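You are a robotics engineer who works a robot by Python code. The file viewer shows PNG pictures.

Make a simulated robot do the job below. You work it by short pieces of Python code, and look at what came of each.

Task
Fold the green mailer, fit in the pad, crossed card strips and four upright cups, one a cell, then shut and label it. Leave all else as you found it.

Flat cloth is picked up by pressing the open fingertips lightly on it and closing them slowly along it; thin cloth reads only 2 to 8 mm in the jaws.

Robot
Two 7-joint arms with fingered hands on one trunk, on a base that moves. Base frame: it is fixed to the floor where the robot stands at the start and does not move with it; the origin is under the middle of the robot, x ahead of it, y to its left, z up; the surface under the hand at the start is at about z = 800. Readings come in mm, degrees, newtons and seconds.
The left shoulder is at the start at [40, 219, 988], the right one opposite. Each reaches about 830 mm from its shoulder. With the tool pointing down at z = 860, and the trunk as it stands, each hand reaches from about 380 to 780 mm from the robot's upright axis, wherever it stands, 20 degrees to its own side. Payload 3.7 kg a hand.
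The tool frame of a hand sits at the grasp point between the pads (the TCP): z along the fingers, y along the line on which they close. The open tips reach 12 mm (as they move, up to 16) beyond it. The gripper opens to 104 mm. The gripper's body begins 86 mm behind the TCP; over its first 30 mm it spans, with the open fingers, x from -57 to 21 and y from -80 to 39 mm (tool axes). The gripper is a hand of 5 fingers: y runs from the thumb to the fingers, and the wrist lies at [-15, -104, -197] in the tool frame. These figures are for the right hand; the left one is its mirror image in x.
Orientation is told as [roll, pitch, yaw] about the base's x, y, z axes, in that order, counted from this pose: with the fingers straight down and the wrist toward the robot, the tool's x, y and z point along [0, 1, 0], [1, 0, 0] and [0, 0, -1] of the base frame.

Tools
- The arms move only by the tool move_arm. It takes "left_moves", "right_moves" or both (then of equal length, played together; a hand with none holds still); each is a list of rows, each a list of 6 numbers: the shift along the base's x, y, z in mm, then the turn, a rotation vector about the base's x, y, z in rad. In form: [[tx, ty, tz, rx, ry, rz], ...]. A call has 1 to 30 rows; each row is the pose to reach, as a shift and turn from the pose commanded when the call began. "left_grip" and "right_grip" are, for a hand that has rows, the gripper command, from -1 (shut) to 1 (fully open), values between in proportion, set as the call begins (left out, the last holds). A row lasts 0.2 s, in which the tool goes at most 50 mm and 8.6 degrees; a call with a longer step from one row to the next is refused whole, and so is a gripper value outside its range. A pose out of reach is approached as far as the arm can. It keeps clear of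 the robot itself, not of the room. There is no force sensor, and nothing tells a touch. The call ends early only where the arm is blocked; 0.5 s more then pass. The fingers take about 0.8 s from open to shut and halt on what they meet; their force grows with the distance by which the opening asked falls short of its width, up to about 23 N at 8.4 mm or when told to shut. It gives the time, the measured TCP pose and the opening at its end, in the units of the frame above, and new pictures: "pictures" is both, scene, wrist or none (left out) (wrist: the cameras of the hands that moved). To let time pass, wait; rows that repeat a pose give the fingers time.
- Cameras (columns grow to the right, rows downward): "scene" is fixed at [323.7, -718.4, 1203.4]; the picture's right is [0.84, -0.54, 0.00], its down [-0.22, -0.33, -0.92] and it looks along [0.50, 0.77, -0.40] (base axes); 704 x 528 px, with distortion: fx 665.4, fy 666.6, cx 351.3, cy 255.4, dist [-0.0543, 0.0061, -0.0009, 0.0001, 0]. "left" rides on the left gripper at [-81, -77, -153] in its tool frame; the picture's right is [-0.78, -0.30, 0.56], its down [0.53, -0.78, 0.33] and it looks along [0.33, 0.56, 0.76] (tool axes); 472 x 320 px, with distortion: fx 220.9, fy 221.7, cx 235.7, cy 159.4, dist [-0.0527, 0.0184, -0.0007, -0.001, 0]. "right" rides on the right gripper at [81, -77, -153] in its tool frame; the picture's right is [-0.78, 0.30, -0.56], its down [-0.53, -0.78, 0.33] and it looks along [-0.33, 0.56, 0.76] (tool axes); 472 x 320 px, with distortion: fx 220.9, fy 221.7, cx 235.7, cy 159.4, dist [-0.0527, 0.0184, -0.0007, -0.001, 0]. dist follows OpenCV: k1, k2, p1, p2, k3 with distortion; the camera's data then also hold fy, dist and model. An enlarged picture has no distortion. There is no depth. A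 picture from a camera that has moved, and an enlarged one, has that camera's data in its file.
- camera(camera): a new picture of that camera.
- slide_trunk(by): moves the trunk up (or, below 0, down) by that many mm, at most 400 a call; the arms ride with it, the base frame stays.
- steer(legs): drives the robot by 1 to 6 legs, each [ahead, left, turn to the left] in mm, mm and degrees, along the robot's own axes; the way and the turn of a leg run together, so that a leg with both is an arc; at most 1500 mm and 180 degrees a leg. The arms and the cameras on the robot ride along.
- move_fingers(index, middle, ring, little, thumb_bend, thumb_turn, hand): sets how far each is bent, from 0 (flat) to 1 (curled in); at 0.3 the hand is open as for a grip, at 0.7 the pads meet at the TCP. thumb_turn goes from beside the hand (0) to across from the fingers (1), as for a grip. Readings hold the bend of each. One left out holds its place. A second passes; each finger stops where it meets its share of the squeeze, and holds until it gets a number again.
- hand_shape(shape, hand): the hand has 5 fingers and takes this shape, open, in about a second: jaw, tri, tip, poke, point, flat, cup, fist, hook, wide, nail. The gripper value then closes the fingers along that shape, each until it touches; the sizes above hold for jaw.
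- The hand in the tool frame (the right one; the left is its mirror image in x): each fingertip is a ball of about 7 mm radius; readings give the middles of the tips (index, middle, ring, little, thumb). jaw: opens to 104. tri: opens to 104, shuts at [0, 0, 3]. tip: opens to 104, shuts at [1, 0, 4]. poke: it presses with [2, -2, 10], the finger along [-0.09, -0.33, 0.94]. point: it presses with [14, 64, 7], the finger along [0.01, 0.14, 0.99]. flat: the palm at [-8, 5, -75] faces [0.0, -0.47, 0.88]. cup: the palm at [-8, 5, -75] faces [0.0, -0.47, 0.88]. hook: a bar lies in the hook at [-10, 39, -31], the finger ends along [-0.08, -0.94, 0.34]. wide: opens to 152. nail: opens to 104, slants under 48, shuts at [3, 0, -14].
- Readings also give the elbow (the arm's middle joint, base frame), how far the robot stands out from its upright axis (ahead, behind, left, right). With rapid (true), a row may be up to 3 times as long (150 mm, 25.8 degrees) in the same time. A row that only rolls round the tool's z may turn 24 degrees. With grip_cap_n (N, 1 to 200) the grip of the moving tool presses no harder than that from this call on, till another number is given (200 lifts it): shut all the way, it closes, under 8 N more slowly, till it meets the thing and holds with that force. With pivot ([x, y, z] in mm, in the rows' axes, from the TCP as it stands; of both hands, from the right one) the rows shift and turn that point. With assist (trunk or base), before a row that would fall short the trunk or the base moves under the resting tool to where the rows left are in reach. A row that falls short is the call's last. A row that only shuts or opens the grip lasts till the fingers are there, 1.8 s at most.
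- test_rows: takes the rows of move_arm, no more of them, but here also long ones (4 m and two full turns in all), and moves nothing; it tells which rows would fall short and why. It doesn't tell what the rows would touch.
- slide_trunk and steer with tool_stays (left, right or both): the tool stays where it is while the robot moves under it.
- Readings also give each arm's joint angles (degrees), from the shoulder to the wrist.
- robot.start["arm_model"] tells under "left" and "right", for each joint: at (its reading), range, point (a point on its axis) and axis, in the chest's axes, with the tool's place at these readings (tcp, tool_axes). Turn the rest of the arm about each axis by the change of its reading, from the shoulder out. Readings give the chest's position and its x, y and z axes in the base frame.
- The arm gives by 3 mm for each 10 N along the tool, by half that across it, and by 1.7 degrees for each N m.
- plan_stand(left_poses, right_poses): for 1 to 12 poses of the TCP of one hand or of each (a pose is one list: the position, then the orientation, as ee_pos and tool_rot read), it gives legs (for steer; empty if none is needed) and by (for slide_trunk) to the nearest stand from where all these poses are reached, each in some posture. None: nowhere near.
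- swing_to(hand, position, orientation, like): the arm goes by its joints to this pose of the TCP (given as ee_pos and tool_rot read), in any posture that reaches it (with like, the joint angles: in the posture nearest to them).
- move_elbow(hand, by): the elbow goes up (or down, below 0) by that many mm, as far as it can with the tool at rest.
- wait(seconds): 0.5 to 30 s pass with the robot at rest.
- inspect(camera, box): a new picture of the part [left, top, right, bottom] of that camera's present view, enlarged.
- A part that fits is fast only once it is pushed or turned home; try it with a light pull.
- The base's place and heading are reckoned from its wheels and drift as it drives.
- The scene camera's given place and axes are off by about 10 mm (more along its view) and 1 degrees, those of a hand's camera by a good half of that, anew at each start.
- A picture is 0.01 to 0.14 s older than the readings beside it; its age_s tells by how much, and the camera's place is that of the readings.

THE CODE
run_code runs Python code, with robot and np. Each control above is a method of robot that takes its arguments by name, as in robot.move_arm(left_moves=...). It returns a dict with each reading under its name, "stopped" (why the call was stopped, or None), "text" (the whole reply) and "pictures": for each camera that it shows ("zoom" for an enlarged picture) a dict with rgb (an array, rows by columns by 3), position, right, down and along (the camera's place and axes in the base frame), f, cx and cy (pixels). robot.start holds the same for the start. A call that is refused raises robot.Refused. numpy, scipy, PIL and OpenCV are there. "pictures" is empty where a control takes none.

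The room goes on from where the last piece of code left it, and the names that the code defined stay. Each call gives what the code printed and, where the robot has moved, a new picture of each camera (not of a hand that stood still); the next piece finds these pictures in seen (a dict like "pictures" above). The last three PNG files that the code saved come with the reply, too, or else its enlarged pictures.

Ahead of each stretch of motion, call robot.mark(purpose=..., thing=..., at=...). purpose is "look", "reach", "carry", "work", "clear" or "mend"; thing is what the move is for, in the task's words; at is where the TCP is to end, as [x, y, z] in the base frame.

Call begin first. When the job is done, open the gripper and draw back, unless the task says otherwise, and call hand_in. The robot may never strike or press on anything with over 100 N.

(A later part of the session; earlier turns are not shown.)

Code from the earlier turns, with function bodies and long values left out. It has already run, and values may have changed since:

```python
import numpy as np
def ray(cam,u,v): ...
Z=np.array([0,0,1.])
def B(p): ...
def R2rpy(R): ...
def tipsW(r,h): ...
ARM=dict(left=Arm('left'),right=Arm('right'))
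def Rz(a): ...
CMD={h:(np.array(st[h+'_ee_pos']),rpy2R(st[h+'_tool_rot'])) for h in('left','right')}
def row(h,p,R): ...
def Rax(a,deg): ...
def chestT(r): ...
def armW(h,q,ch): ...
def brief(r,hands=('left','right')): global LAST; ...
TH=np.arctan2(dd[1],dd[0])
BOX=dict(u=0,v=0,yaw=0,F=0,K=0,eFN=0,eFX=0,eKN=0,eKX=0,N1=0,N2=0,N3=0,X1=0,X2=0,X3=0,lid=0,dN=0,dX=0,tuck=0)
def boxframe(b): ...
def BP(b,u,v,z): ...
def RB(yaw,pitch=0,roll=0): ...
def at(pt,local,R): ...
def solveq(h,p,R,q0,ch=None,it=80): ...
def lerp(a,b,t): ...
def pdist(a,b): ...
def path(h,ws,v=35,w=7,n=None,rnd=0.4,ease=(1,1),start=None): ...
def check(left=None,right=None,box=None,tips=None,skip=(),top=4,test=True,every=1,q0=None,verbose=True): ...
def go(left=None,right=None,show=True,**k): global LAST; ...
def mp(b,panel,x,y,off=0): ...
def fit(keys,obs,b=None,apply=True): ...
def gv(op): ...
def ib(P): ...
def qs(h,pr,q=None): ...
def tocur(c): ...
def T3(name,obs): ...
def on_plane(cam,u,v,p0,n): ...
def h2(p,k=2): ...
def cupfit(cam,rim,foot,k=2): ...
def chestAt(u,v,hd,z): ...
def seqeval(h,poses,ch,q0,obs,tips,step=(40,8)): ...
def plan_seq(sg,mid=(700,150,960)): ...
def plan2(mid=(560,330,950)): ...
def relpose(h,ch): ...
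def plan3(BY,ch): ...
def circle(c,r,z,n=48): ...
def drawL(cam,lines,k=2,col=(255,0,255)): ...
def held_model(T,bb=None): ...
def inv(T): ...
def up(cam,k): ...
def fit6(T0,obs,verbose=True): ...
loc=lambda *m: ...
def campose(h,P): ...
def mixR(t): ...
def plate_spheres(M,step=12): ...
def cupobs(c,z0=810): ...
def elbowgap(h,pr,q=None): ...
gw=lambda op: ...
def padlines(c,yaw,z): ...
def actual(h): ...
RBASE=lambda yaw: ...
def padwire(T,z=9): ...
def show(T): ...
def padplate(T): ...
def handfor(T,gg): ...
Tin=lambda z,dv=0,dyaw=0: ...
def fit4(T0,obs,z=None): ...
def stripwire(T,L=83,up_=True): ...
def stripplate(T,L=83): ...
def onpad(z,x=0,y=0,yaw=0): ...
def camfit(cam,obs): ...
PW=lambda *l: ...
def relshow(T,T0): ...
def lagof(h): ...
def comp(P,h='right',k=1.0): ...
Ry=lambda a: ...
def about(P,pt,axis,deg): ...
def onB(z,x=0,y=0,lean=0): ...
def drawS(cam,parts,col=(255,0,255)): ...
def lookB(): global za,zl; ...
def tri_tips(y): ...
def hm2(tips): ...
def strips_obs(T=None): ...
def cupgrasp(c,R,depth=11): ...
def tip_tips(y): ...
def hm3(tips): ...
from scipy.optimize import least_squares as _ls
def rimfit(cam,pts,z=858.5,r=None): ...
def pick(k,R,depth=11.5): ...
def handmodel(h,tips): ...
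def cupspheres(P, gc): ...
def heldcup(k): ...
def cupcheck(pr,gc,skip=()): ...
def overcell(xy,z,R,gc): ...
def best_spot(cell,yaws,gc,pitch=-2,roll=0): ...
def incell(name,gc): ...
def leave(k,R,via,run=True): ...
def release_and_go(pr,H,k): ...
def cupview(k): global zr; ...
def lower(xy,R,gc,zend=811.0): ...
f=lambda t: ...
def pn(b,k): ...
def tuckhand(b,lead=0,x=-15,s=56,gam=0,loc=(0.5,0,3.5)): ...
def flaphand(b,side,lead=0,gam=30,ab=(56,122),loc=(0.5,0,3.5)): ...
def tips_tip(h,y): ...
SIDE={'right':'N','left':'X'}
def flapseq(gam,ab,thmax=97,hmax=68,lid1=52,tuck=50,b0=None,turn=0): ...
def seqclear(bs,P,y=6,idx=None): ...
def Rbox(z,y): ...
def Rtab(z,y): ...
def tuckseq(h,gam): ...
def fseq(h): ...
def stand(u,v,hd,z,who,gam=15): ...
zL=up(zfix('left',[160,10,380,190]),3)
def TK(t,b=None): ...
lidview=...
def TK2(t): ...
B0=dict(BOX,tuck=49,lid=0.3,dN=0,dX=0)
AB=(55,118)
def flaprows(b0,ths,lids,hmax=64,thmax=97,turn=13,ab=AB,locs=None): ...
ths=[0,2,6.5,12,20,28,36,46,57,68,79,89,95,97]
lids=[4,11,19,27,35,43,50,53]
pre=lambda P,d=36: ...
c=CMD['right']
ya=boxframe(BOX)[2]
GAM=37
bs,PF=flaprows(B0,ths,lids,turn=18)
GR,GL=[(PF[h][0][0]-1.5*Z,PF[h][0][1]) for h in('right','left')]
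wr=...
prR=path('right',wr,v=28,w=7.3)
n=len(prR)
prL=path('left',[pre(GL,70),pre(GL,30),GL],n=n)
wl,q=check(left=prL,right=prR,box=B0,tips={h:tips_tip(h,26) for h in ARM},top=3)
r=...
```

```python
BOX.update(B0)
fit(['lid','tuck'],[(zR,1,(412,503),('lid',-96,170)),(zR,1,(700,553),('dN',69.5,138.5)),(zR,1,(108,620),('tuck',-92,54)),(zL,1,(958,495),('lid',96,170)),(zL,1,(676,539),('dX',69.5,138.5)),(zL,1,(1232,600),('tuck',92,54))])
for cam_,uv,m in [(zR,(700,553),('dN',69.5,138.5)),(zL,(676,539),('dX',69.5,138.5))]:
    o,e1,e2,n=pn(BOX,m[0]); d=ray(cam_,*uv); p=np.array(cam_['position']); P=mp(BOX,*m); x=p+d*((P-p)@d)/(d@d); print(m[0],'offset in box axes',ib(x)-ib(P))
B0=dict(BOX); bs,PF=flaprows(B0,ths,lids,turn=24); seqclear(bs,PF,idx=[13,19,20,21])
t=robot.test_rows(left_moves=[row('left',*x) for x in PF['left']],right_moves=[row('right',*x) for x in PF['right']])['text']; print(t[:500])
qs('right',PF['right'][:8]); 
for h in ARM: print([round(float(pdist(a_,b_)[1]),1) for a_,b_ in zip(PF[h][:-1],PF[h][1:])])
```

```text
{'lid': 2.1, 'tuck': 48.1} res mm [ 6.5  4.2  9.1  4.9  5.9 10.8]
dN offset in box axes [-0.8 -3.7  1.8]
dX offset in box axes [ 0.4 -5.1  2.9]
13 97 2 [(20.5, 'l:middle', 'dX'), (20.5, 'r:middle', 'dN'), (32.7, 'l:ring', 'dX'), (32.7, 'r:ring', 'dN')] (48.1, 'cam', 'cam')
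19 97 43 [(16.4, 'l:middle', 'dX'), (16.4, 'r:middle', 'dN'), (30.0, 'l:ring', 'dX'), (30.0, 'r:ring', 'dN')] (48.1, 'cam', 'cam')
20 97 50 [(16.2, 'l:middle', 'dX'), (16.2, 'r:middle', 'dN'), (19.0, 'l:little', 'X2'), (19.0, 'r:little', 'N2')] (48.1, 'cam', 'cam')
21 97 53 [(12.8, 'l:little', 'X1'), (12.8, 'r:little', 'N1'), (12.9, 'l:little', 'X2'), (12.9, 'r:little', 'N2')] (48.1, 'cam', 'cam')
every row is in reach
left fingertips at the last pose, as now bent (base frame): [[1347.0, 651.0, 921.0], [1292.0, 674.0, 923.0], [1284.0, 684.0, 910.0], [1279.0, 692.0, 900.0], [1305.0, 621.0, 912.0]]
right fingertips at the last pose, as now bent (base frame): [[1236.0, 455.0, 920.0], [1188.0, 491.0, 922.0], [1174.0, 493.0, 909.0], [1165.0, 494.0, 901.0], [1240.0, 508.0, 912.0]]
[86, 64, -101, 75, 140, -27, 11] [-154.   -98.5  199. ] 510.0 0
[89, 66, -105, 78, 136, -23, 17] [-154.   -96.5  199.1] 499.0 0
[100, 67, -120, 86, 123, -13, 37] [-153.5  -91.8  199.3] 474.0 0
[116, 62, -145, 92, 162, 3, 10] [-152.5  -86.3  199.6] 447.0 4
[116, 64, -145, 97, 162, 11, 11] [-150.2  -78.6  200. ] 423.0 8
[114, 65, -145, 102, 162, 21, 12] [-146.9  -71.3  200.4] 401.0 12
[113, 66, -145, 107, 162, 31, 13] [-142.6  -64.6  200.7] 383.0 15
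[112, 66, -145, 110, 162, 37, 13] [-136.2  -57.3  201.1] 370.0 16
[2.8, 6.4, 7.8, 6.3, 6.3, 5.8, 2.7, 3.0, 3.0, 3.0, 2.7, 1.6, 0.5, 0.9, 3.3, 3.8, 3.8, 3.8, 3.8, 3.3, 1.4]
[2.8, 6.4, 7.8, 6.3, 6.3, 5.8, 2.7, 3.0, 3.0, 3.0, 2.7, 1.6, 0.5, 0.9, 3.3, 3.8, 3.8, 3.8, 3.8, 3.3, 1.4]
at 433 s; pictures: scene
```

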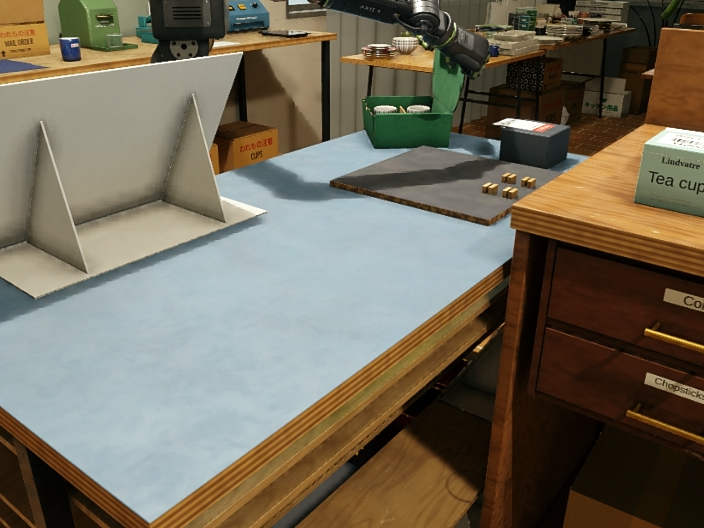

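```python
BOX.update(lid=0.0)
def edgefit(key,obs,b=None,lo=None):
    b=dict(b or BOX); keys=key if isinstance(key,list) else [key]
    def f(x):
        bb=dict(b,**dict(zip(keys,x))); r=[]
        for cam,uv,pnl,p0,p1 in obs:
            A=mp(bb,pnl,*p0); C=mp(bb,pnl,*p1); d=ray(cam,*uv); n=np.cross(d,C-A); n/=np.linalg.norm(n); r.append((A-cam['position'])@n)
        return np.array(r)
    o=_ls(f,[b[k] for k in keys]); print(dict(zip(keys,o.x.round(1))),o.fun.round(1)); return dict(b,**dict(zip(keys,map(float,o.x))))
b_=edgefit('tuck',[(zR,(150,600),'tuck',(-92,0),(-92,54)),(zR,(300,547),'tuck',(-92,0),(-92,54)),(zL,(1140,568),'tuck',(92,0),(92,54)),(zL,(1230,600),'tuck',(92,0),(92,54))])
BOX.update(tuck=b_['tuck']); B0=dict(BOX); bs,PF=flaprows(B0,ths,lids,turn=19); seqclear(bs,PF,idx=[13,19,20,21])
for seed in ([65,66,-78,73,125,-37,18],[50,64,-60,73,112,-45,22]):
    q0,_,_=solveq('right',*PF['right'][0],np.array(seed,float)); print('elbow',B(armW('right',q0,chestT(LAST))['fore'][0,:3]).round())
    qs('right',PF['right'],q0); print(elbowgap('right',PF['right'],q0))
```

```text
{'tuck': np.float64(53.4)} [-0.6  0.4 -0.6  0.1]
13 97 0 [(20.5, 'l:middle', 'dX'), (20.5, 'r:middle', 'dN'), (32.7, 'l:ring', 'dX'), (32.7, 'r:ring', 'dN')] (48.1, 'cam', 'cam')
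19 97 43 [(16.2, 'l:middle', 'dX'), (16.2, 'r:middle', 'dN'), (22.7, 'l:thumb', 'tuck'), (22.7, 'r:thumb', 'tuck')] (48.1, 'cam', 'cam')
20 97 50 [(16.1, 'l:thumb', 'tuck'), (16.1, 'r:thumb', 'tuck'), (16.3, 'l:middle', 'dX'), (16.3, 'r:middle', 'dN')] (48.1, 'cam', 'cam')
21 97 53 [(13.3, 'l:thumb', 'tuck'), (13.3, 'r:thumb', 'tuck'), (16.4, 'l:middle', 'dX'), (16.4, 'r:middle', 'dN')] (48.1, 'cam', 'cam')
elbow [ 324.  342. 1148.]
[72, 63, -77, 72, 121, -36, 22] [-154.  -102.9  198.7] 516.0 0
[73, 64, -80, 76, 117, -32, 29] [-154.  -100.8  198.9] 505.0 0
[78, 67, -88, 84, 102, -25, 49] [-153.5  -96.2  199.3] 481.0 0
[85, 69, -98, 92, 74, -22, 84] [-152.5  -90.7  199.8] 453.0 0
[82, 71, -94, 98, 52, -28, 107] [-150.2  -83.   200.4] 429.0 0
[79, 71, -91, 104, 40, -37, 122] [-146.9  -75.8  201.1] 408.0 0
[78, 70, -89, 108, 32, -46, 132] [-142.6  -69.1  201.7] 390.0 0
[77, 70, -89, 112, 29, -51, 136] [-136.2  -61.8  202.3] 377.0 0
[77, 69, -88, 114, 27, -57, 141] [-127.8  -55.1  202.9] 365.0 0
[77, 67, -88, 116, 25, -63, 145] [-118.3  -50.2  203.3] 356.0 0
[77, 64, -88, 118, 24, -70, 148] [-108.1  -47.1  203.6] 350.0 0
[77, 61, -88, 118, 23, -75, 151] [-98.4 -46.  203.7] 348.0 0
[77, 59, -88, 118, 23, -78, 152] [-92.6 -46.2 203.7] 348.0 0
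[77, 59, -88, 118, 23, -79, 153] [-90.7 -46.4 203.7] 348.0 0
[75, 60, -88, 120, 20, -80, 155] [-90.7 -37.9 200.2] 339.0 0
[73, 61, -90, 124, 14, -81, 159] [-90.7 -23.7 192.8] 324.0 0
[70, 62, -92, 126, 7, -82, 163] [-90.7  -8.8 182.3] 312.0 0
[66, 63, -94, 128, -1, -83, 167] [-90.7   4.6 169.8] 304.0 0
[60, 63, -92, 128, -9, -83, 170] [-90.7  16.1 155.6] 303.0 0
[47, 62, -84, 127, -18, -83, 170] [-90.7  25.6 140. ] 307.0 0
[37, 61, -77, 126, -26, -81, 170] [-90.7  32.  125.3] 315.0 0
[32, 60, -73, 125, -29, -80, 170] [-90.7  34.2 118.8] 320.0 0
[(121, 1148), (118, 1153), (117, 1166), (121, 1181), (115, 1177), (112, 1172), (111, 1169), (111, 1167), (113, 1165), (116, 1162), (123, 1159), (132, 1156), (138, 1154), (141, 1153), (135, 1150), (127, 1144), (118, 1137), (111, 1128), (104, 1112), (93, 1084), (86, 1059), (84, 1048)]
elbow [ 327.  348. 1117.]
[59, 60, -57, 72, 108, -42, 27] [-154.  -102.9  198.7] 516.0 0
[59, 62, -59, 76, 105, -39, 33] [-154.  -100.8  198.9] 505.0 0
[61, 66, -64, 84, 93, -32, 51] [-153.5  -96.2  199.3] 481.0 0
[63, 68, -68, 92, 71, -31, 78] [-152.5  -90.7  199.8] 453.0 0
[61, 70, -67, 98, 54, -35, 98] [-150.2  -83.   200.4] 429.0 0
[59, 70, -65, 104, 41, -42, 113] [-146.9  -75.8  201.1] 408.0 0
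[57, 69, -64, 108, 33, -50, 123] [-142.6  -69.1  201.7] 390.0 0
[57, 68, -63, 112, 30, -55, 127] [-136.2  -61.8  202.3] 377.0 0
[56, 67, -63, 114, 27, -61, 132] [-127.8  -55.1  202.9] 365.0 0
[56, 64, -63, 116, 24, -67, 135] [-118.3  -50.2  203.3] 356.0 0
[57, 62, -64, 118, 22, -74, 138] [-108.1  -47.1  203.6] 350.0 0
[57, 59, -64, 118, 20, -79, 140] [-98.4 -46.  203.7] 348.0 0
[57, 57, -64, 118, 19, -82, 141] [-92.6 -46.2 203.7] 348.0 0
[58, 56, -64, 118, 18, -84, 142] [-90.7 -46.4 203.7] 348.0 0
[56, 57, -65, 120, 16, -83, 144] [-90.7 -37.9 200.2] 339.0 0
[53, 59, -66, 124, 10, -83, 148] [-90.7 -23.7 192.8] 324.0 0
[49, 60, -68, 126, 4, -83, 152] [-90.7  -8.8 182.3] 312.0 0
[46, 61, -69, 128, -4, -82, 156] [-90.7   4.6 169.8] 304.0 0
[42, 61, -71, 128, -11, -82, 161] [-90.7  16.1 155.6] 303.0 0
[38, 61, -74, 127, -19, -81, 165] [-90.7  25.6 140. ] 307.0 0
[35, 61, -75, 126, -26, -81, 169] [-90.7  32.  125.3] 315.0 0
[32, 60, -73, 125, -29, -80, 170] [-90.7  34.2 118.8] 320.0 0
[(113, 1116), (108, 1120), (101, 1131), (98, 1140), (95, 1139), (93, 1135), (92, 1130), (93, 1128), (94, 1123), (98, 1117), (106, 1110), (116, 1104), (123, 1100), (126, 1098), (120, 1096), (110, 1092), (102, 1087), (95, 1081), (90, 1073), (87, 1065), (85, 1056), (84, 1048)]
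at 433 s; pictures: none, as the robot has not moved
```

```python
robot.mark(purpose='reach',thing='mailer dust flaps',at=PF['right'][0][0].tolist())
r=robot.move_elbow(hand='right',by=-60); brief(r,['right']); print(r['text'][:200])
e=actual('right')[0]-CMD['right'][0]; print('lag',e.round(1),pdist(actual('right'),CMD['right']))
print([ib(t) for t in tipsW(r,'right')[[0,4]]])
t=robot.test_rows(right_moves=[[0,0,0,0,0,0]])['text']; print(t)
print((tipsW(r,'right')).round(1))
```

```text
t 435.0 stopped: None robot [921.2, 935.7, -27.2] chest [925.2, 933.6, 1195.6]
  right B [735.5 155.9 994.1] rpyB [ 51.9   4.8 -59.5] open 37.7 q [62, 62, -63, 73, 112, -39, 26] elbowB [ 320.  347. 1129.]
clock: 435.0
left_ee_pos: [1475.0, 625.0, 998.1]
left_tool_rot: [-51.8, 4.6, -17.8]
left_opening: 39.2
left_shape: tip
left_bend: [0.56, 0.93, 0.95, 0.96, 0.55, 1.0]
left_fingertips: [[0.3, 25.7, 3.6]
lag [-0.9 -2.4 -1.6] (np.float64(3.020381146999985), np.float64(0.2871126780833697))
[array([-159.2, -128. ,  191.3]), array([-148.3,  -76.8,  196.1])]
every row is in reach
right fingertips at the last pose, as now bent (base frame): [[1344.0, 344.0, 991.0], [1292.0, 329.0, 1018.0], [1278.0, 318.0, 1011.0], [1269.0, 311.0, 1006.0], [1304.0, 379.0, 996.0]]
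[[1342.6  341.1  989.7]
 [1291.6  325.4 1015.8]
 [1278.2  315.7 1009.2]
 [1268.5  307.2 1004.6]
 [1303.3  375.7  994.5]]
at 435 s; pictures: scene
```

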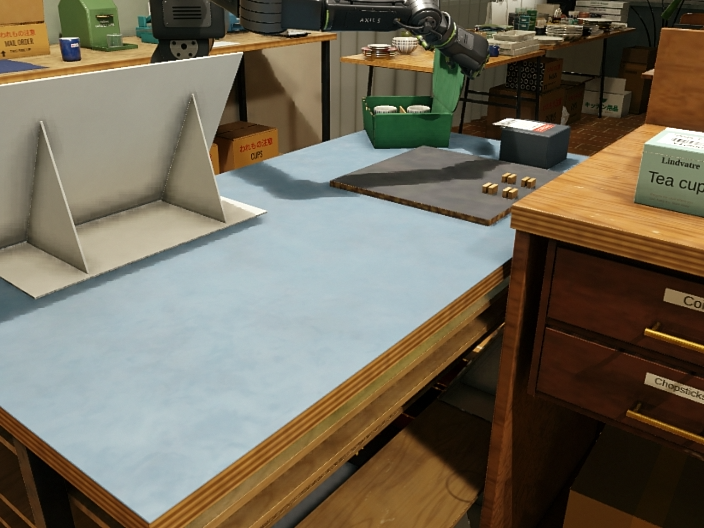

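```python
LAG={h:lagof(h)[0] for h in ARM}
P0={h:(PF[h][0][0]-0.8*LAG[h]+0.5*ya,PF[h][0][1]) for h in ARM}
robot.mark(purpose='work',thing='mailer dust flaps',at=PF['right'][13][0].tolist())
r=go(left=[P0['left']],right=[P0['right']],left_grip=-1,right_grip=-1,grip_cap_n=14)
def flapstate(b):
    for h in ARM:
        T=tipsW(LAST,h)[[0,4]]; o,df,dl,n=pn(b,'d'+SIDE[h]); m=T.mean(0); Tl=np.array(LAST[h+'_fingertips'])[[0,4]]
        print(h,'local',Tl.tolist(),'mid box',ib(m),'a,b,n',np.round([(m-o)@df,(m-o)@dl,(m-o)@n],1))
flapstate(B0); lidview(B0,rb=[0,100,330,320],lb=[142,100,472,320])
```

```text
t 435.7 stopped: None robot [921.2, 935.7, -27.2] chest [925.1, 933.6, 1195.6]
  left B [964.1 365.9 996.8] rpyB [-51.8   4.6 -35.6] open 29.6 q [95, 25, -114, 83, 51, -19, 122] elbowB [1010.  834. 1217.]
  right B [738.5 158.7 997.9] rpyB [ 51.9   4.7 -59.5] open 18.6 q [63, 62, -64, 74, 112, -39, 27] elbowB [ 321.  349. 1130.]
   left lag [ 0.7 -2.   1.6] deg 0.5 tipsB [[978.4, 350.5, 993.6], [987.0, 401.4, 1019.4], [992.8, 417.2, 1011.8], [1000.5, 428.2, 1007.0], [946.3, 375.5, 998.1]]
   right lag [ 0.  -0.7 -0.5] deg 0.3 tipsB [[748.8, 148.3, 994.5], [700.5, 139.0, 1019.6], [684.7, 133.8, 1013.0], [672.9, 128.7, 1008.4], [731.5, 176.5, 997.4]]
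left local [[-1.4, 20.8, 4.2], [-1.3, -20.1, 2.2]] mid box [ 150.6 -104.3  197.5] a,b,n [ 54.6 118.6  -0.9]
right local [[0.4, 14.4, 4.2], [0.2, -18.8, 3.6]] mid box [-148.8 -101.   197.5] a,b,n [ 52.8 118.4   2.4]
at 437 s; pictures: scene, right, left, a.png, b.png, c.png
```

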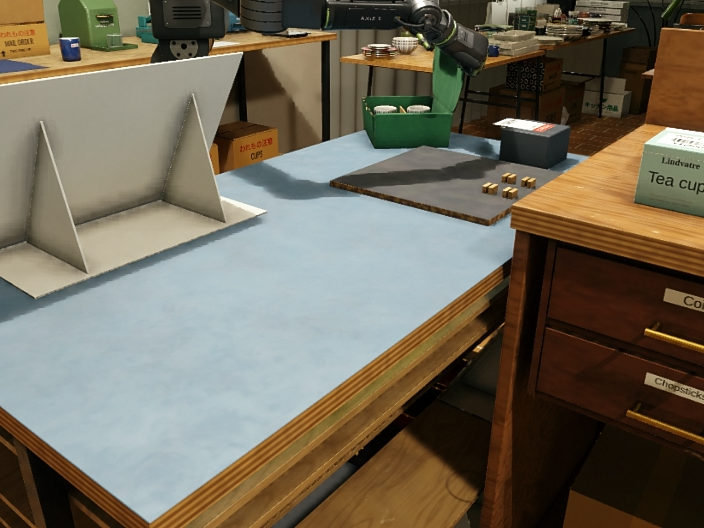

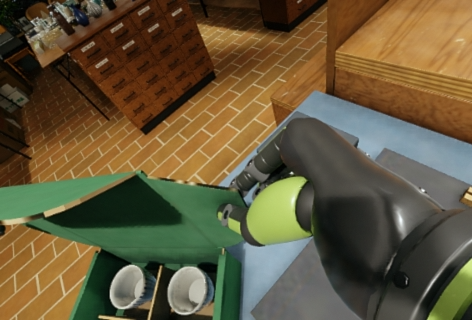

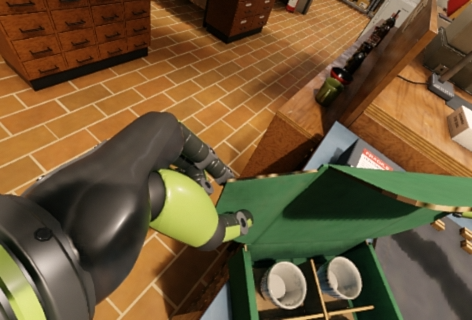

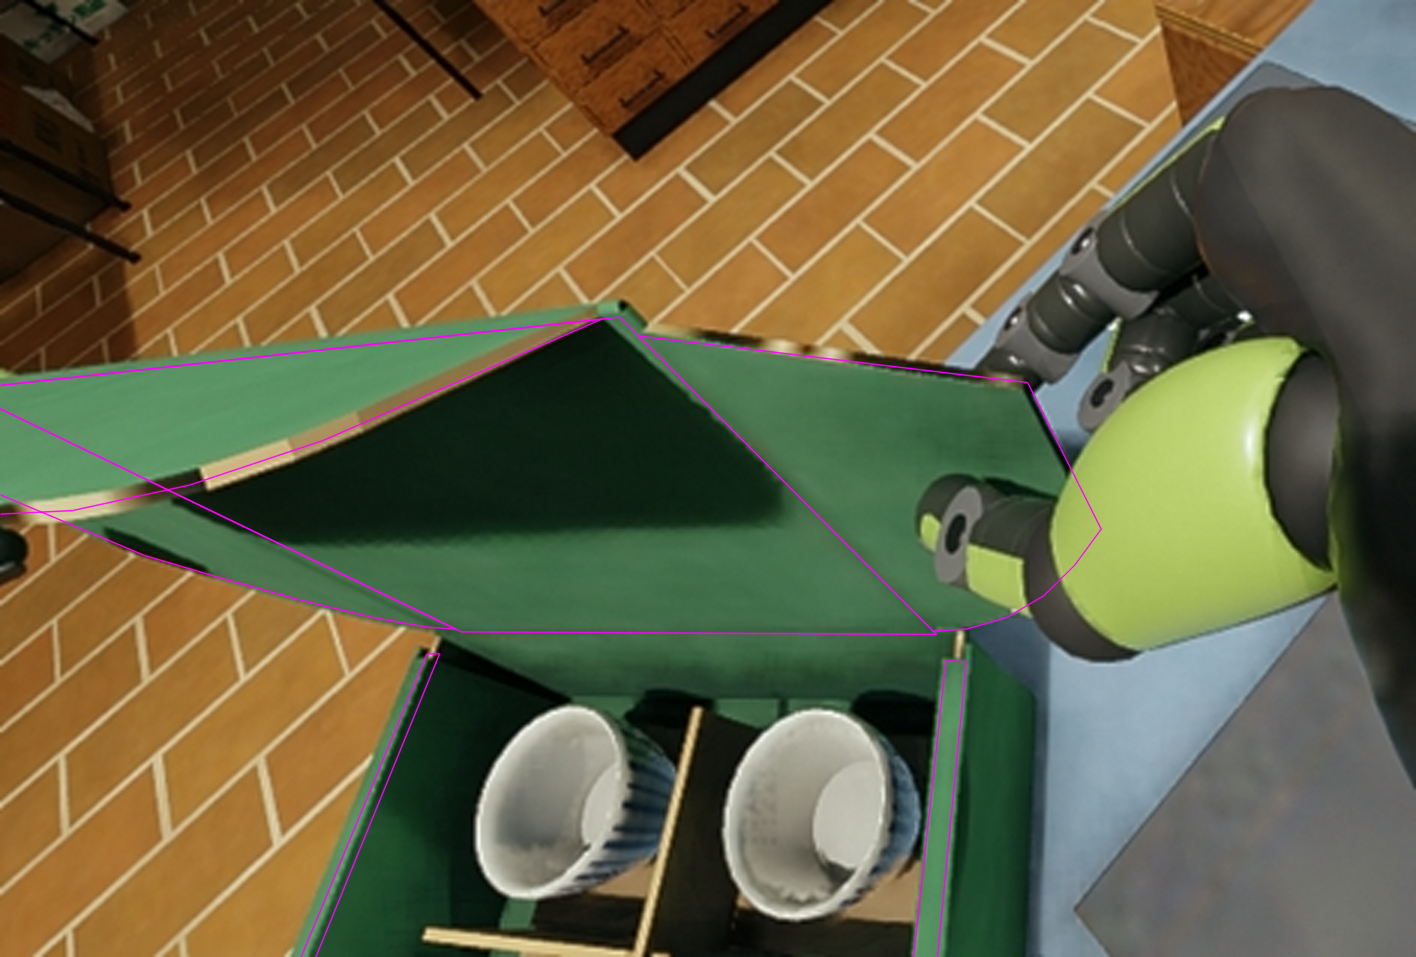

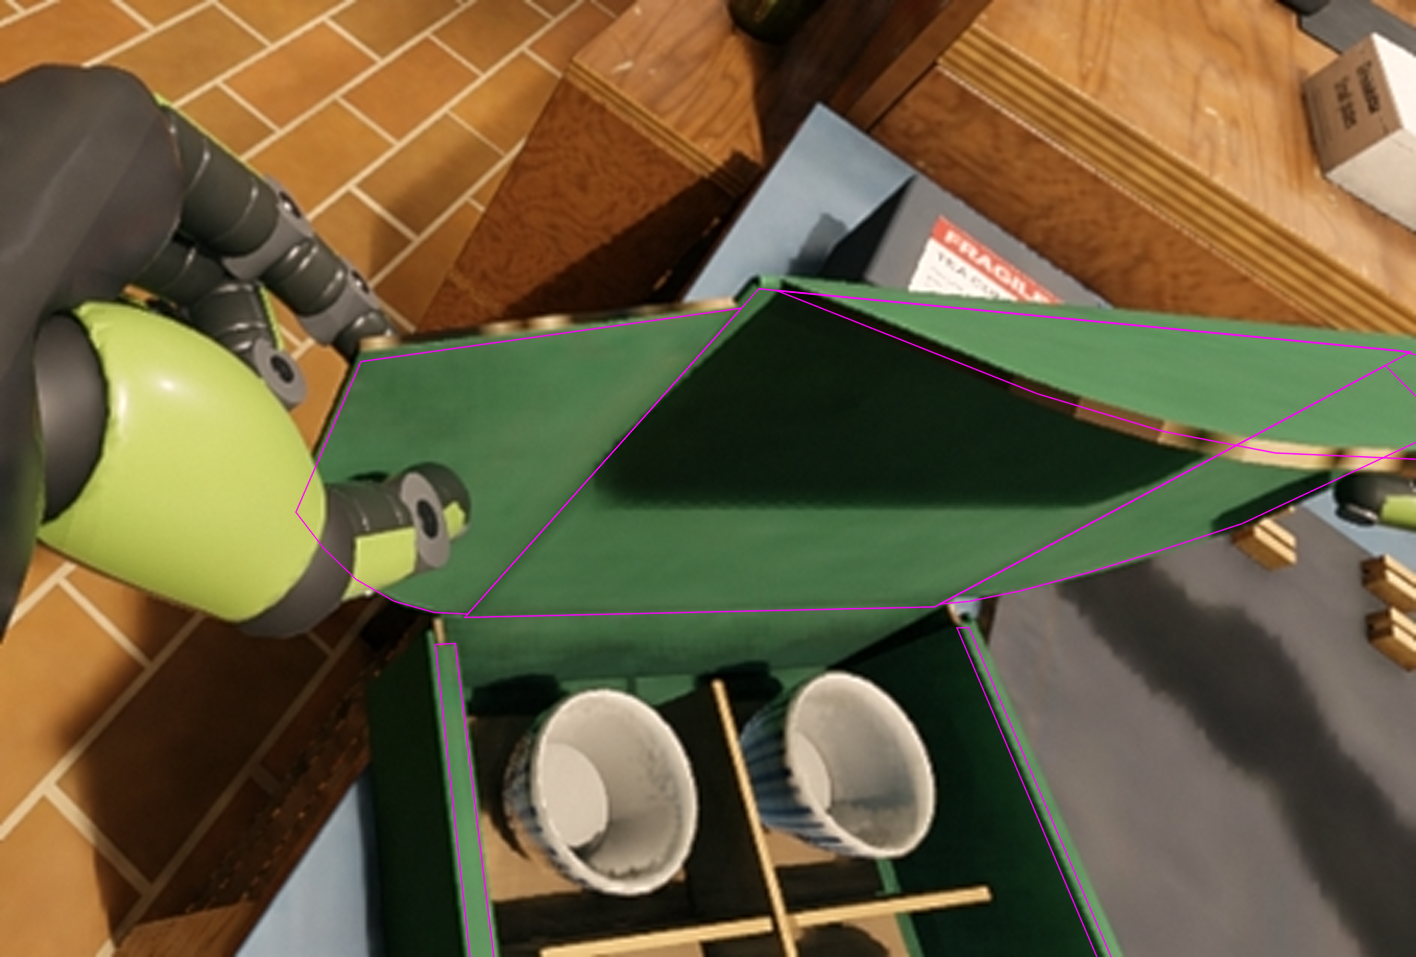

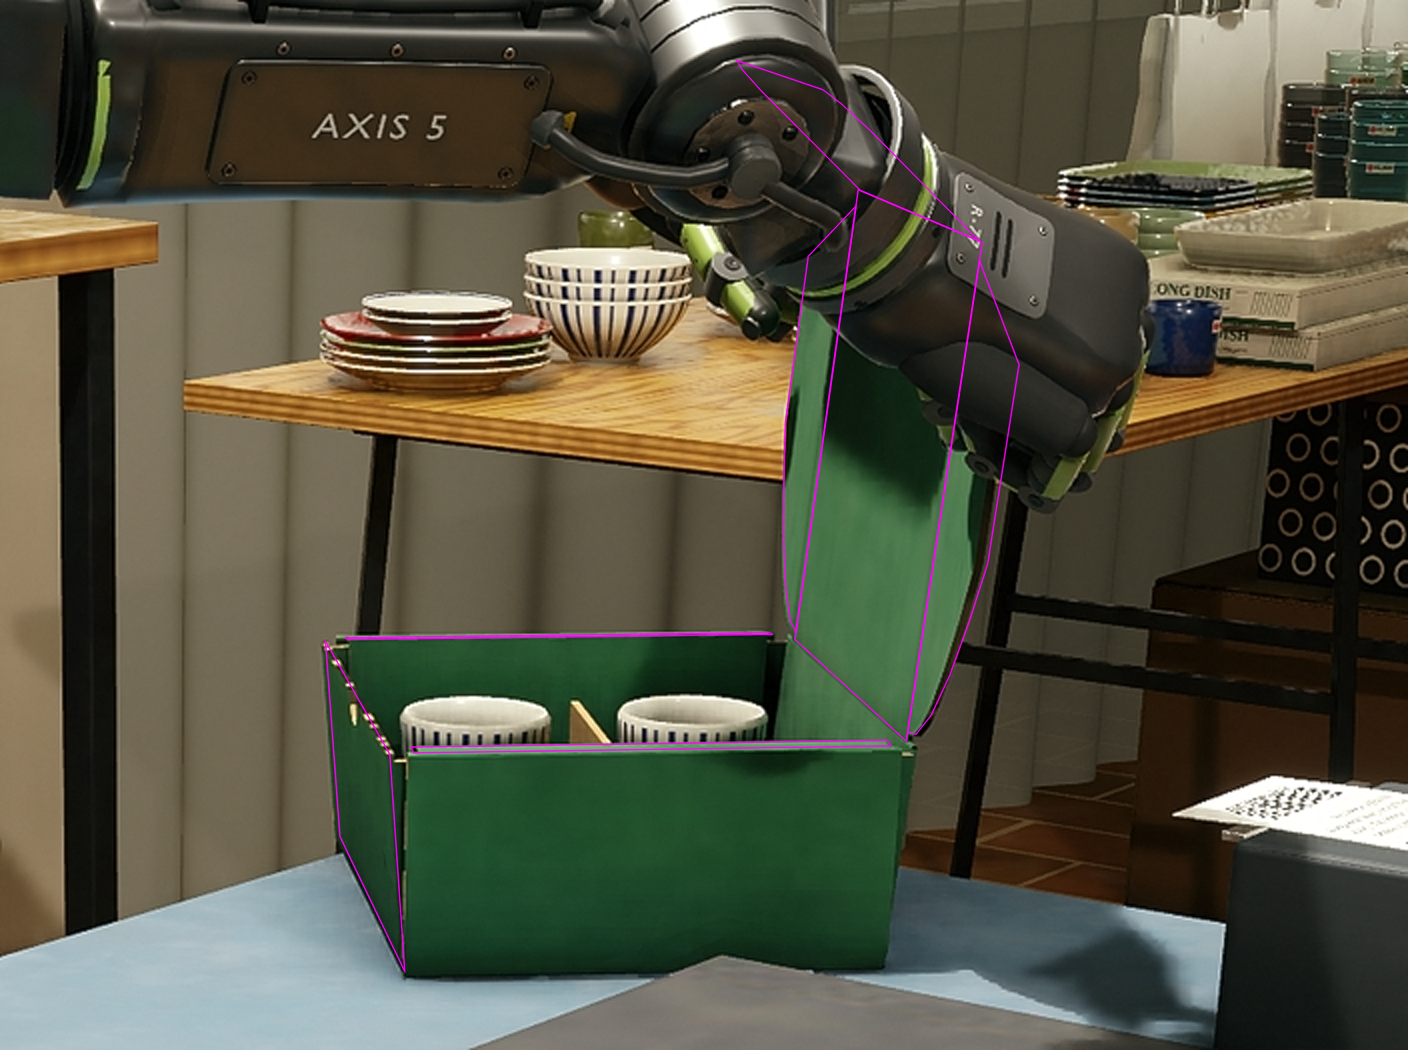

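```python
r=go(left=[CMD['left']],right=[CMD['right']],left_grip=-1,right_grip=-1,grip_cap_n=14); flapstate(B0); print(r['left_bend'],r['right_bend'])
```

```text
t 438.2 stopped: None robot [921.2, 935.7, -27.2] chest [925.3, 933.7, 1195.6]
  left B [964.4 365.9 997.3] rpyB [-51.8   4.6 -35.6] open 3.1 q [96, 25, -114, 83, 51, -19, 122] elbowB [1010.  834. 1217.]
  right B [738.6 158.9 997.4] rpyB [ 51.9   4.8 -59.5] open 0.2 q [63, 62, -64, 74, 112, -39, 27] elbowB [ 321.  347. 1130.]
   left lag [ 1.  -2.   2.1] deg 0.5 tipsB [[962.3, 363.1, 997.5], [992.5, 408.2, 1025.0], [999.1, 422.0, 1017.5], [1004.7, 431.7, 1012.7], [953.4, 371.5, 996.4]]
   right lag [ 0.1 -0.5 -1. ] deg 0.2 tipsB [[744.4, 158.4, 997.0], [693.5, 133.3, 1026.0], [679.6, 128.3, 1018.1], [668.3, 123.1, 1012.7], [735.5, 168.2, 995.8]]
left local [[-2.3, -0.1, 2.6], [0.3, -12.1, 2.6]] mid box [150.2 -98.1 198.6] a,b,n [ 54.2 119.1   5.4]
right local [[2.8, 3.4, 3.8], [-0.6, -9.4, 3.1]] mid box [-148.3 -100.2  198. ] a,b,n [ 52.3 118.8   3.2]
[0.71, 1.0, 1.0, 1.0, 0.64, 1.0] [0.7, 1.0, 1.0, 1.0, 0.69, 1.0]
at 438 s; pictures: scene, left
```

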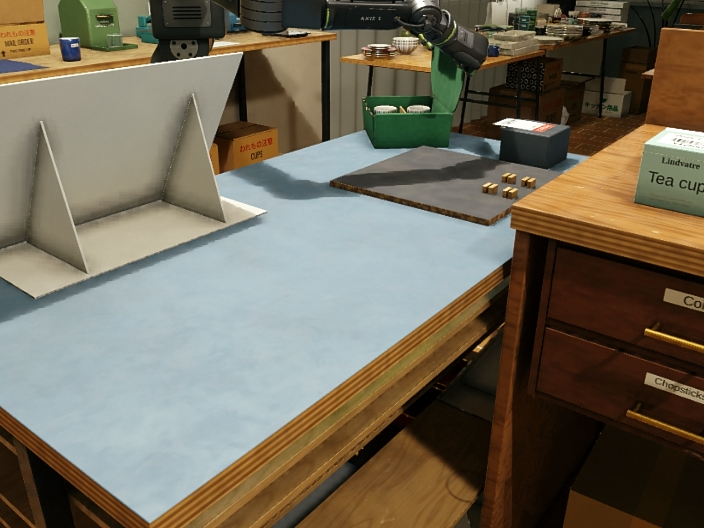

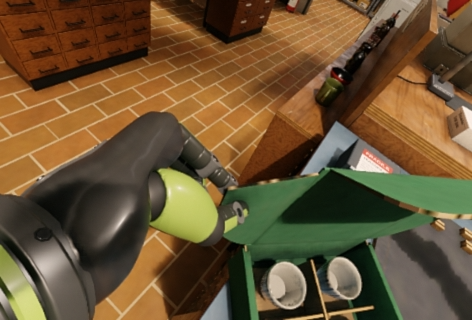

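```python
LOC={'left':np.array([1.0,-6.1,2.6]),'right':np.array([1.1,-3.0,3.45])}; ABh={'left':(54.2,119.1),'right':(52.3,118.8)}
def FP(h,t,lid,turn=0,hmax=64,thmax=96,lid0=2.0,b=None):
    b=b or B0; ld=np.interp(t,[0,12,35,thmax],[11,17,12,hmax-thmax])
    P=flaphand(dict(b,dN=t,dX=t,lid=lid0),SIDE[h],ld,GAM+lid0,ABh[h],LOC[h])
    o,df,dl,n=pn(dict(b,dN=t,dX=t,lid=lid),'d'+SIDE[h]); lc=LOC[h]*[1 if h=='right' else -1,1,1]
    return at(o+ABh[h][0]*df+ABh[h][1]*dl,lc,Rax(-boxframe(b)[1],turn)@P[1])
LAG={h:lagof(h)[0] for h in ARM}
ths=[2.5,7,12,20,28,36,46,57,68,79,88,94,96]
PR_={h:[(lambda P:(P[0]-0.7*LAG[h],P[1]))(FP(h,t,2.0)) for t in ths] for h in ARM}
for h in ARM: print([tuple(np.round(pdist(a_,b_),1).tolist()) for a_,b_ in zip([CMD[h]]+PR_[h][:-1],PR_[h])])
bs=[dict(B0,dN=t,dX=t,lid=2) for t in ths]
wl,q=check(left=PR_['left'],right=PR_['right'],box=bs,skip=('dN','dX'),top=4)
```

```text
[(1.0, 3.7), (4.8, 6.8), (5.3, 7.5), (8.0, 6.3), (8.0, 6.3), (8.0, 5.8), (9.6, 2.8), (10.5, 3.1), (10.5, 3.1), (10.4, 3.1), (8.5, 2.5), (5.7, 1.7), (1.9, 0.6)]
[(3.2, 3.7), (4.6, 6.8), (5.1, 7.5), (7.7, 6.3), (7.7, 6.3), (7.7, 5.8), (9.3, 2.8), (10.2, 3.1), (10.2, 3.1), (10.2, 3.1), (8.3, 2.5), (5.5, 1.7), (1.8, 0.6)]
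13 rows; closest: [(39.9, 'r:index_tip', 'lid', 12), (42.2, 'r:index', 'lid', 12), (43.5, 'l:index_tip', 'lid', 12), (44.0, 'r:thumb_tip', 'lid', 2)]
  arm: [(53.4, 'l:cam', 'r:cam', 12), (57.0, 'l:fore', 'r:fore', 12), (94.6, 'l:cam', 'tuck', 5)]
   left q [85, 0, -98, 87, 30, -98, 168] elbow [ 924.  717. 1165.]
   right q [62, 58, -70, 118, 19, -82, 144] elbow [ 343.  345. 1114.]
   ['every row is in reach']
at 438 s; pictures: scene
```

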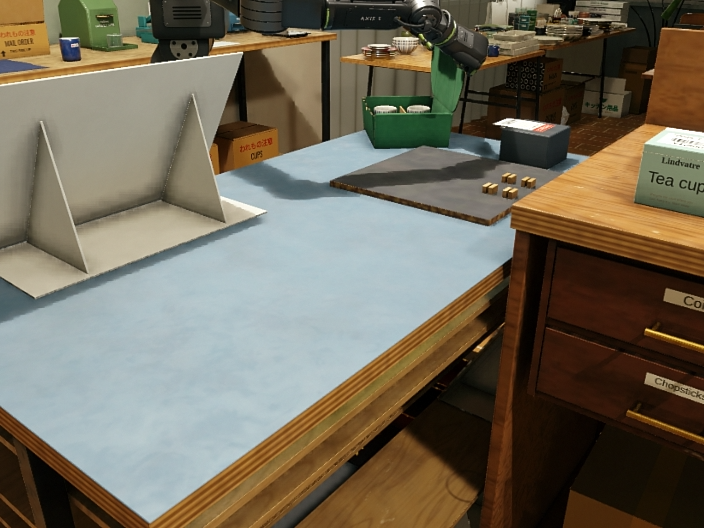

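```python
r=go(left=PR_['left'][:7],right=PR_['right'][:7]); flapstate(dict(B0,dN=46,dX=46,lid=2))
lidview(dict(B0,dN=46,dX=46,lid=2),rb=[0,60,360,320],lb=[112,60,472,320])
```

```text
t 440.1 stopped: None robot [921.2, 935.7, -27.2] chest [925.3, 933.6, 1195.3]
  left B [927.8 388.9 998.2] rpyB [-48.9   1.7   3.2] open 4.1 q [84, 15, -96, 98, 25, -82, 157] elbowB [ 980.  783. 1155.]
  right B [ 717.8  197.9 1002. ] rpyB [ 49.    1.9 -97.6] open 0.2 q [62, 70, -70, 113, 28, -55, 130] elbowB [ 283.  360. 1140.]
   left lag [2.4 0.8 0.2] deg 0.5 tipsB [[929.0, 385.7, 997.0], [922.9, 438.9, 1029.6], [920.9, 454.3, 1022.4], [917.9, 465.8, 1016.1], [917.2, 387.8, 998.8]]
   right lag [-4.  -2.3  1.6] deg 0.4 tipsB [[721.4, 193.0, 1001.4], [668.2, 206.7, 1033.2], [653.7, 210.7, 1026.4], [641.4, 213.6, 1021.0], [720.0, 204.9, 1000.6]]
left local [[-1.3, 1.0, 3.2], [-0.5, -10.7, 0.2]] mid box [137.8 -60.2 199.5] a,b,n [ 57.2 118.2  -2.9]
right local [[2.4, 4.4, 3.5], [-0.4, -7.2, 2.0]] mid box [-138.2  -61.   202.6] a,b,n [ 57.1 121.3  -3.6]
at 440 s; pictures: scene, right, left, a.png, b.png, c.png
```

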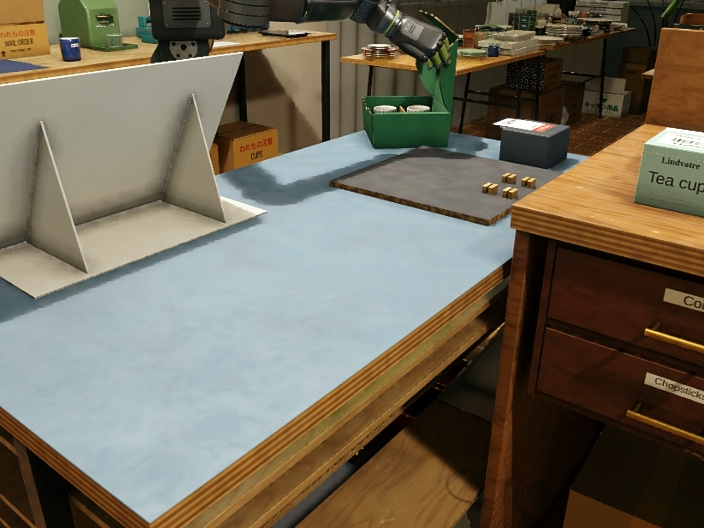

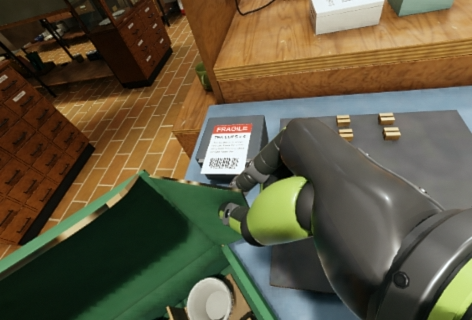

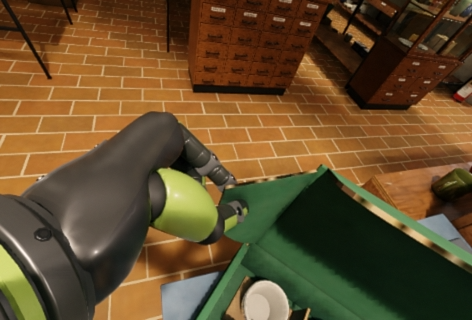

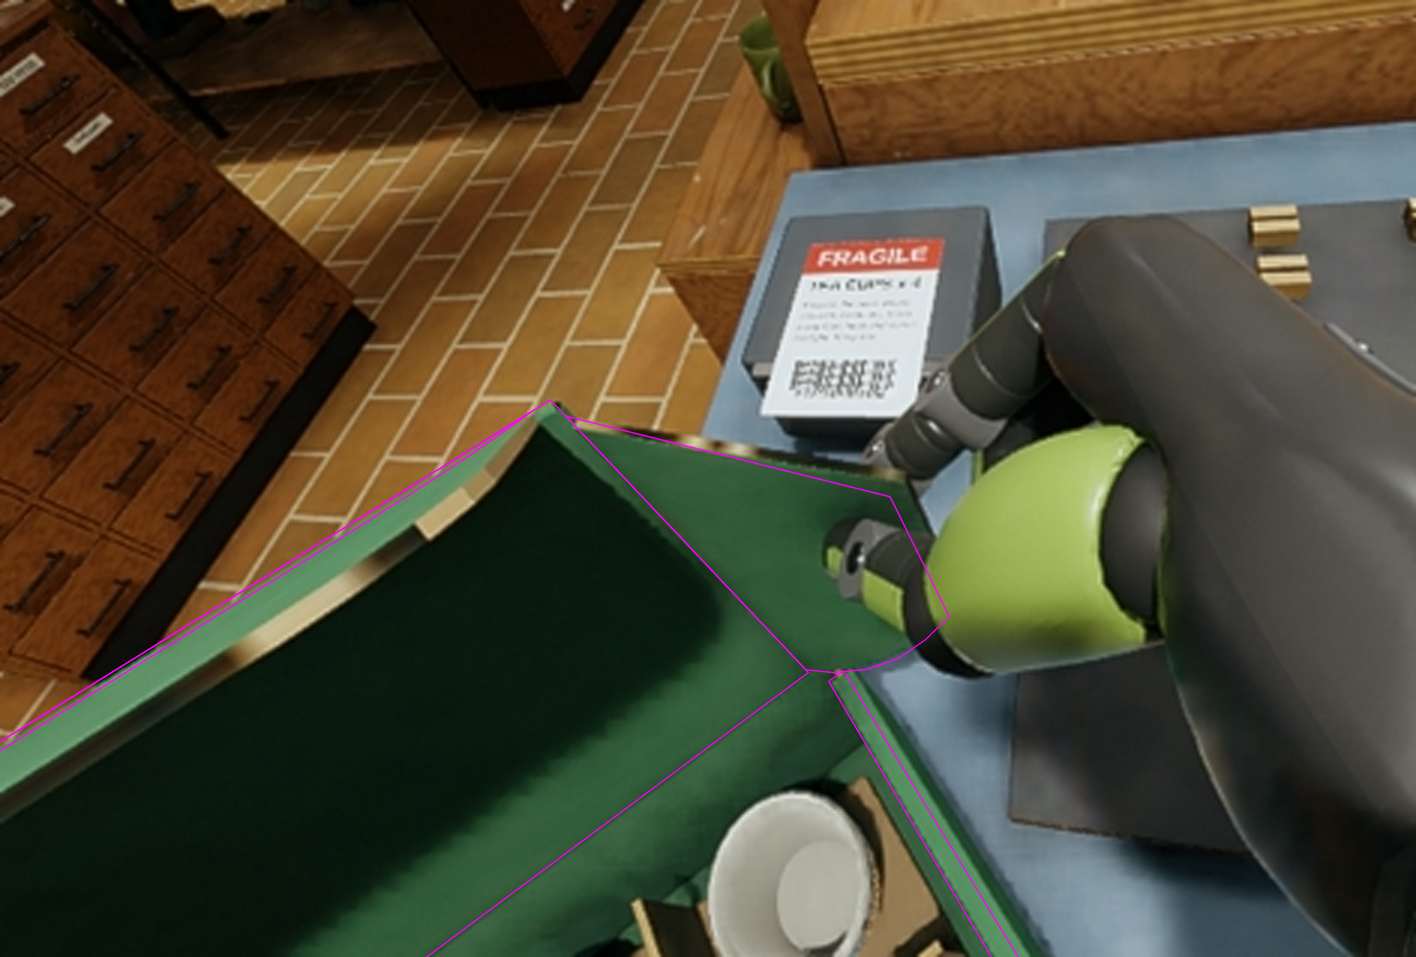

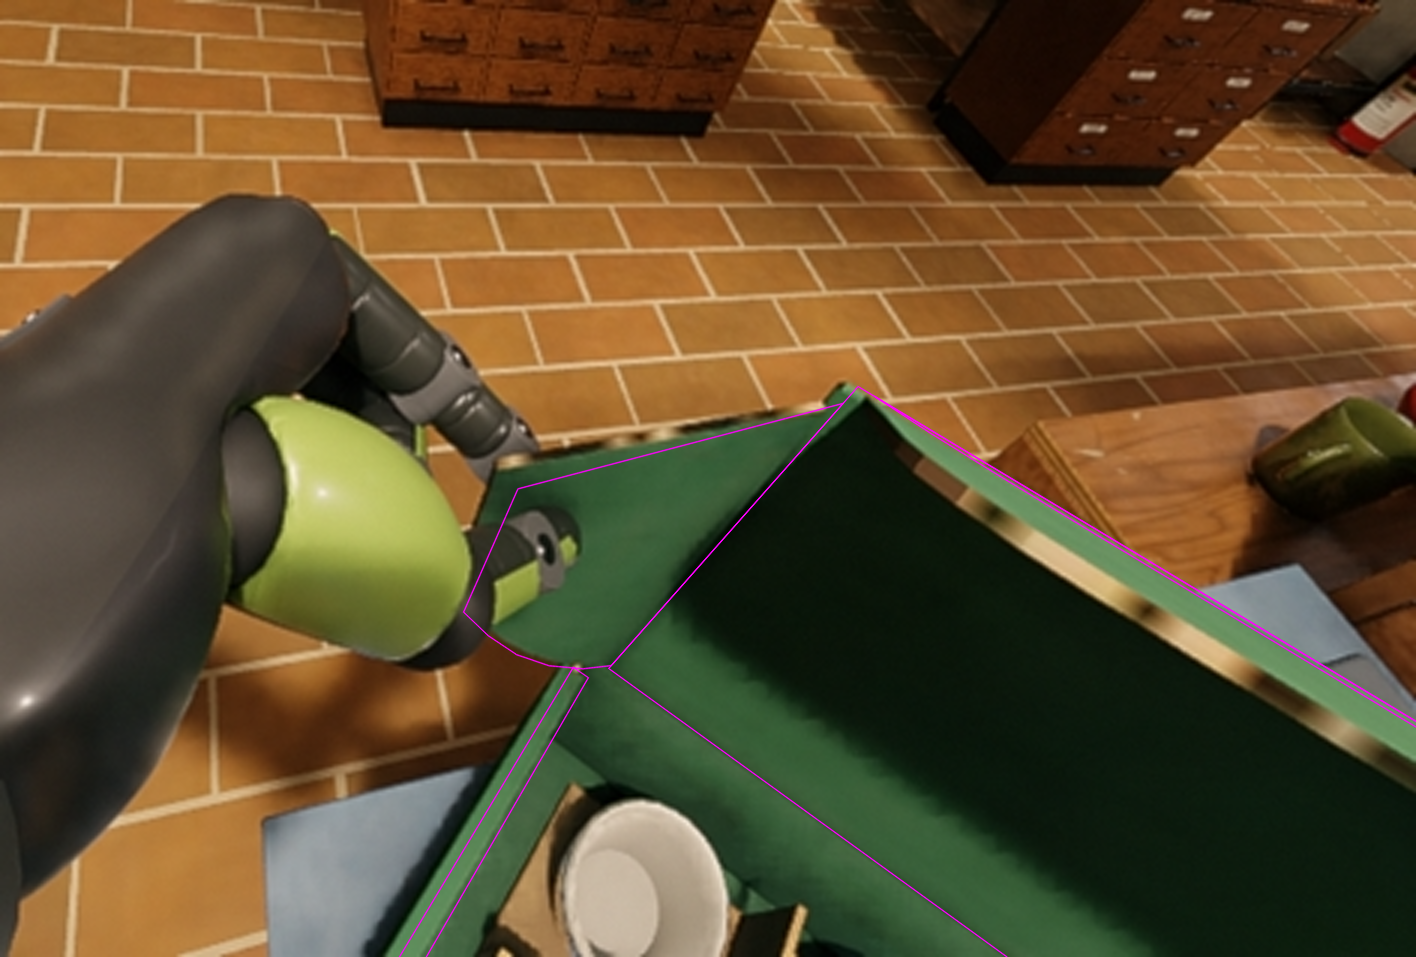

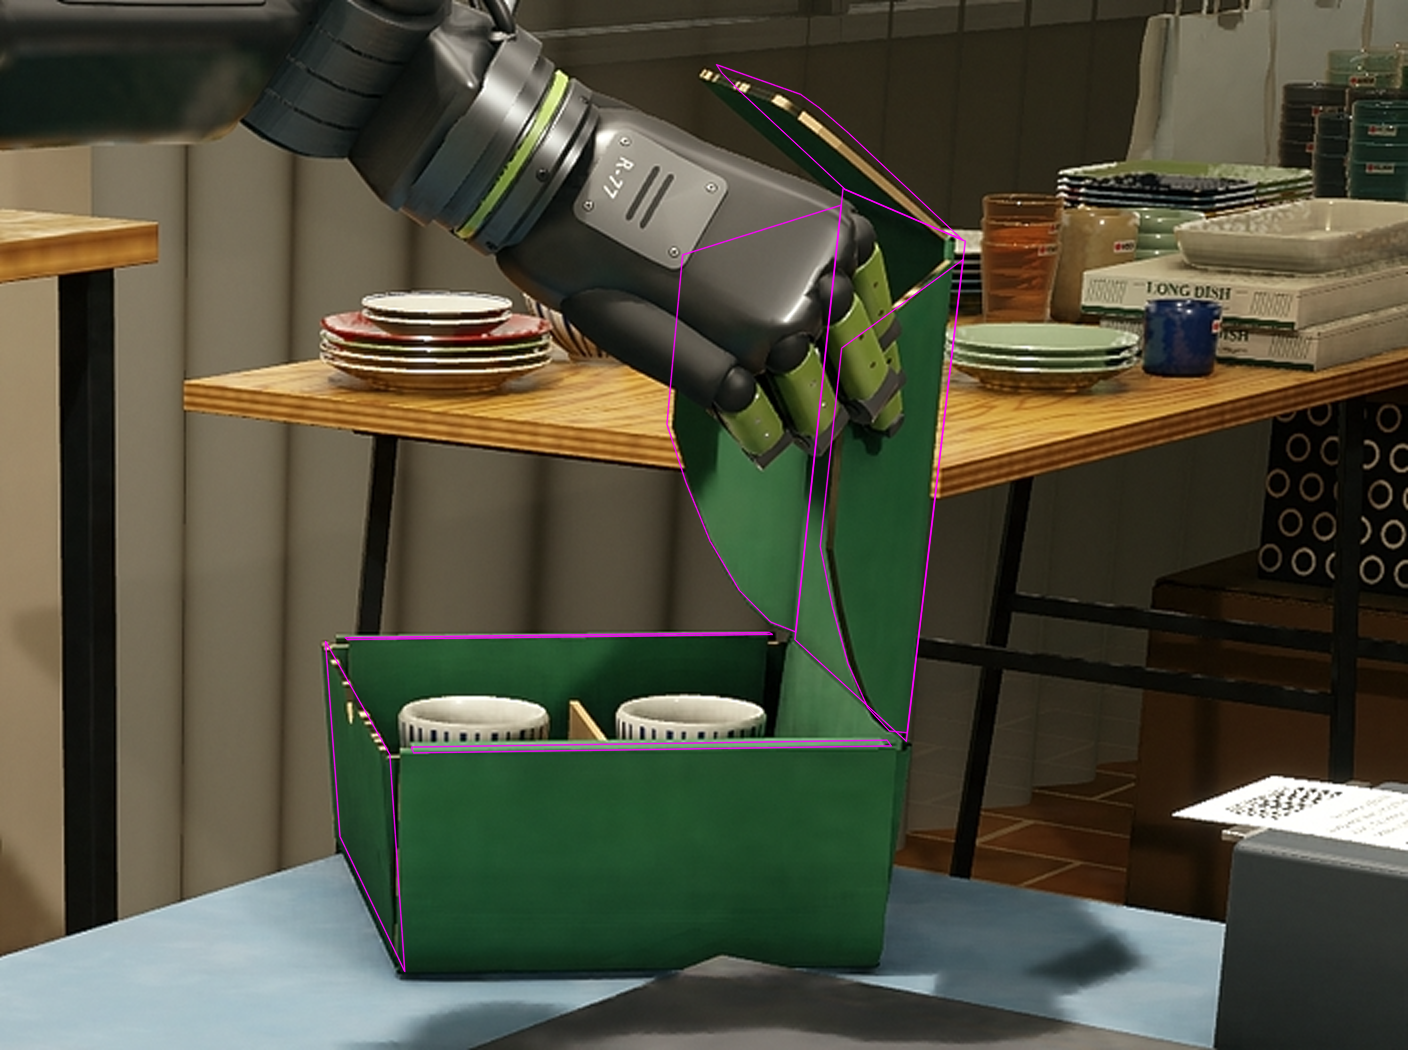

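```python
LOC={'left':np.array([0.9,-4.9,1.7]),'right':np.array([1.0,-1.4,2.8])}
LAG={h:lagof(h)[0] for h in ARM}
ths=[50,59,69,79,88,94,96]
PR_={h:[(lambda P:(P[0]-0.8*LAG[h]-0.7*Z,P[1]))(FP(h,t,3.0)) for t in ths] for h in ARM}
for h in ARM: print([tuple(np.round(pdist(a_,b_),1).tolist()) for a_,b_ in zip([CMD[h]]+PR_[h][:-1],PR_[h])])
r=go(left=PR_['left'],right=PR_['right'],grip_cap_n=8); b_=dict(B0,dN=96,dX=96,lid=3); flapstate(b_)
lidview(b_,rb=[0,60,360,320],lb=[112,60,472,320])
```

```text
[(7.7, 1.1), (8.6, 2.5), (9.5, 2.8), (9.5, 2.8), (8.5, 2.5), (5.7, 1.7), (1.9, 0.6)]
[(9.4, 1.1), (8.3, 2.5), (9.2, 2.8), (9.2, 2.8), (8.3, 2.5), (5.5, 1.7), (1.8, 0.6)]
t 441.8 stopped: None robot [921.2, 935.7, -27.2] chest [925.2, 932.2, 1195.9]
  left B [881.5 371.2 999.3] rpyB [-48.5   1.1  17.3] open 4.4 q [78, 0, -91, 88, 22, -102, 162] elbowB [ 922.  723. 1133.]
  right B [742.9 242.4 999. ] rpyB [  48.6    1.1 -111.8] open 0.2 q [62, 57, -71, 119, 18, -84, 146] elbowB [ 344.  345. 1117.]
   left lag [2.5 1.8 1.1] deg 0.6 tipsB [[883.4, 367.9, 999.4], [864.3, 418.2, 1031.0], [858.7, 432.7, 1023.9], [853.0, 443.2, 1017.6], [869.0, 363.5, 1000.1]]
   right lag [-2.3 -2.   1.5] deg 0.6 tipsB [[745.2, 235.7, 996.7], [697.3, 263.4, 1030.5], [684.2, 270.7, 1023.8], [672.9, 276.6, 1018.5], [749.9, 249.8, 998.8]]
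left local [[-2.6, 0.8, 2.7], [-2.8, -14.2, 2.4]] mid box [ 89.1 -43.9 201.4] a,b,n [ 53.9 120.2   1.3]
right local [[1.4, 5.4, 4.9], [2.2, -9.5, 3.0]] mid box [-88.8 -47.  199.4] a,b,n [ 50.7 118.3   1.9]
at 442 s; pictures: scene, right, left, a.png, b.png, c.png
```

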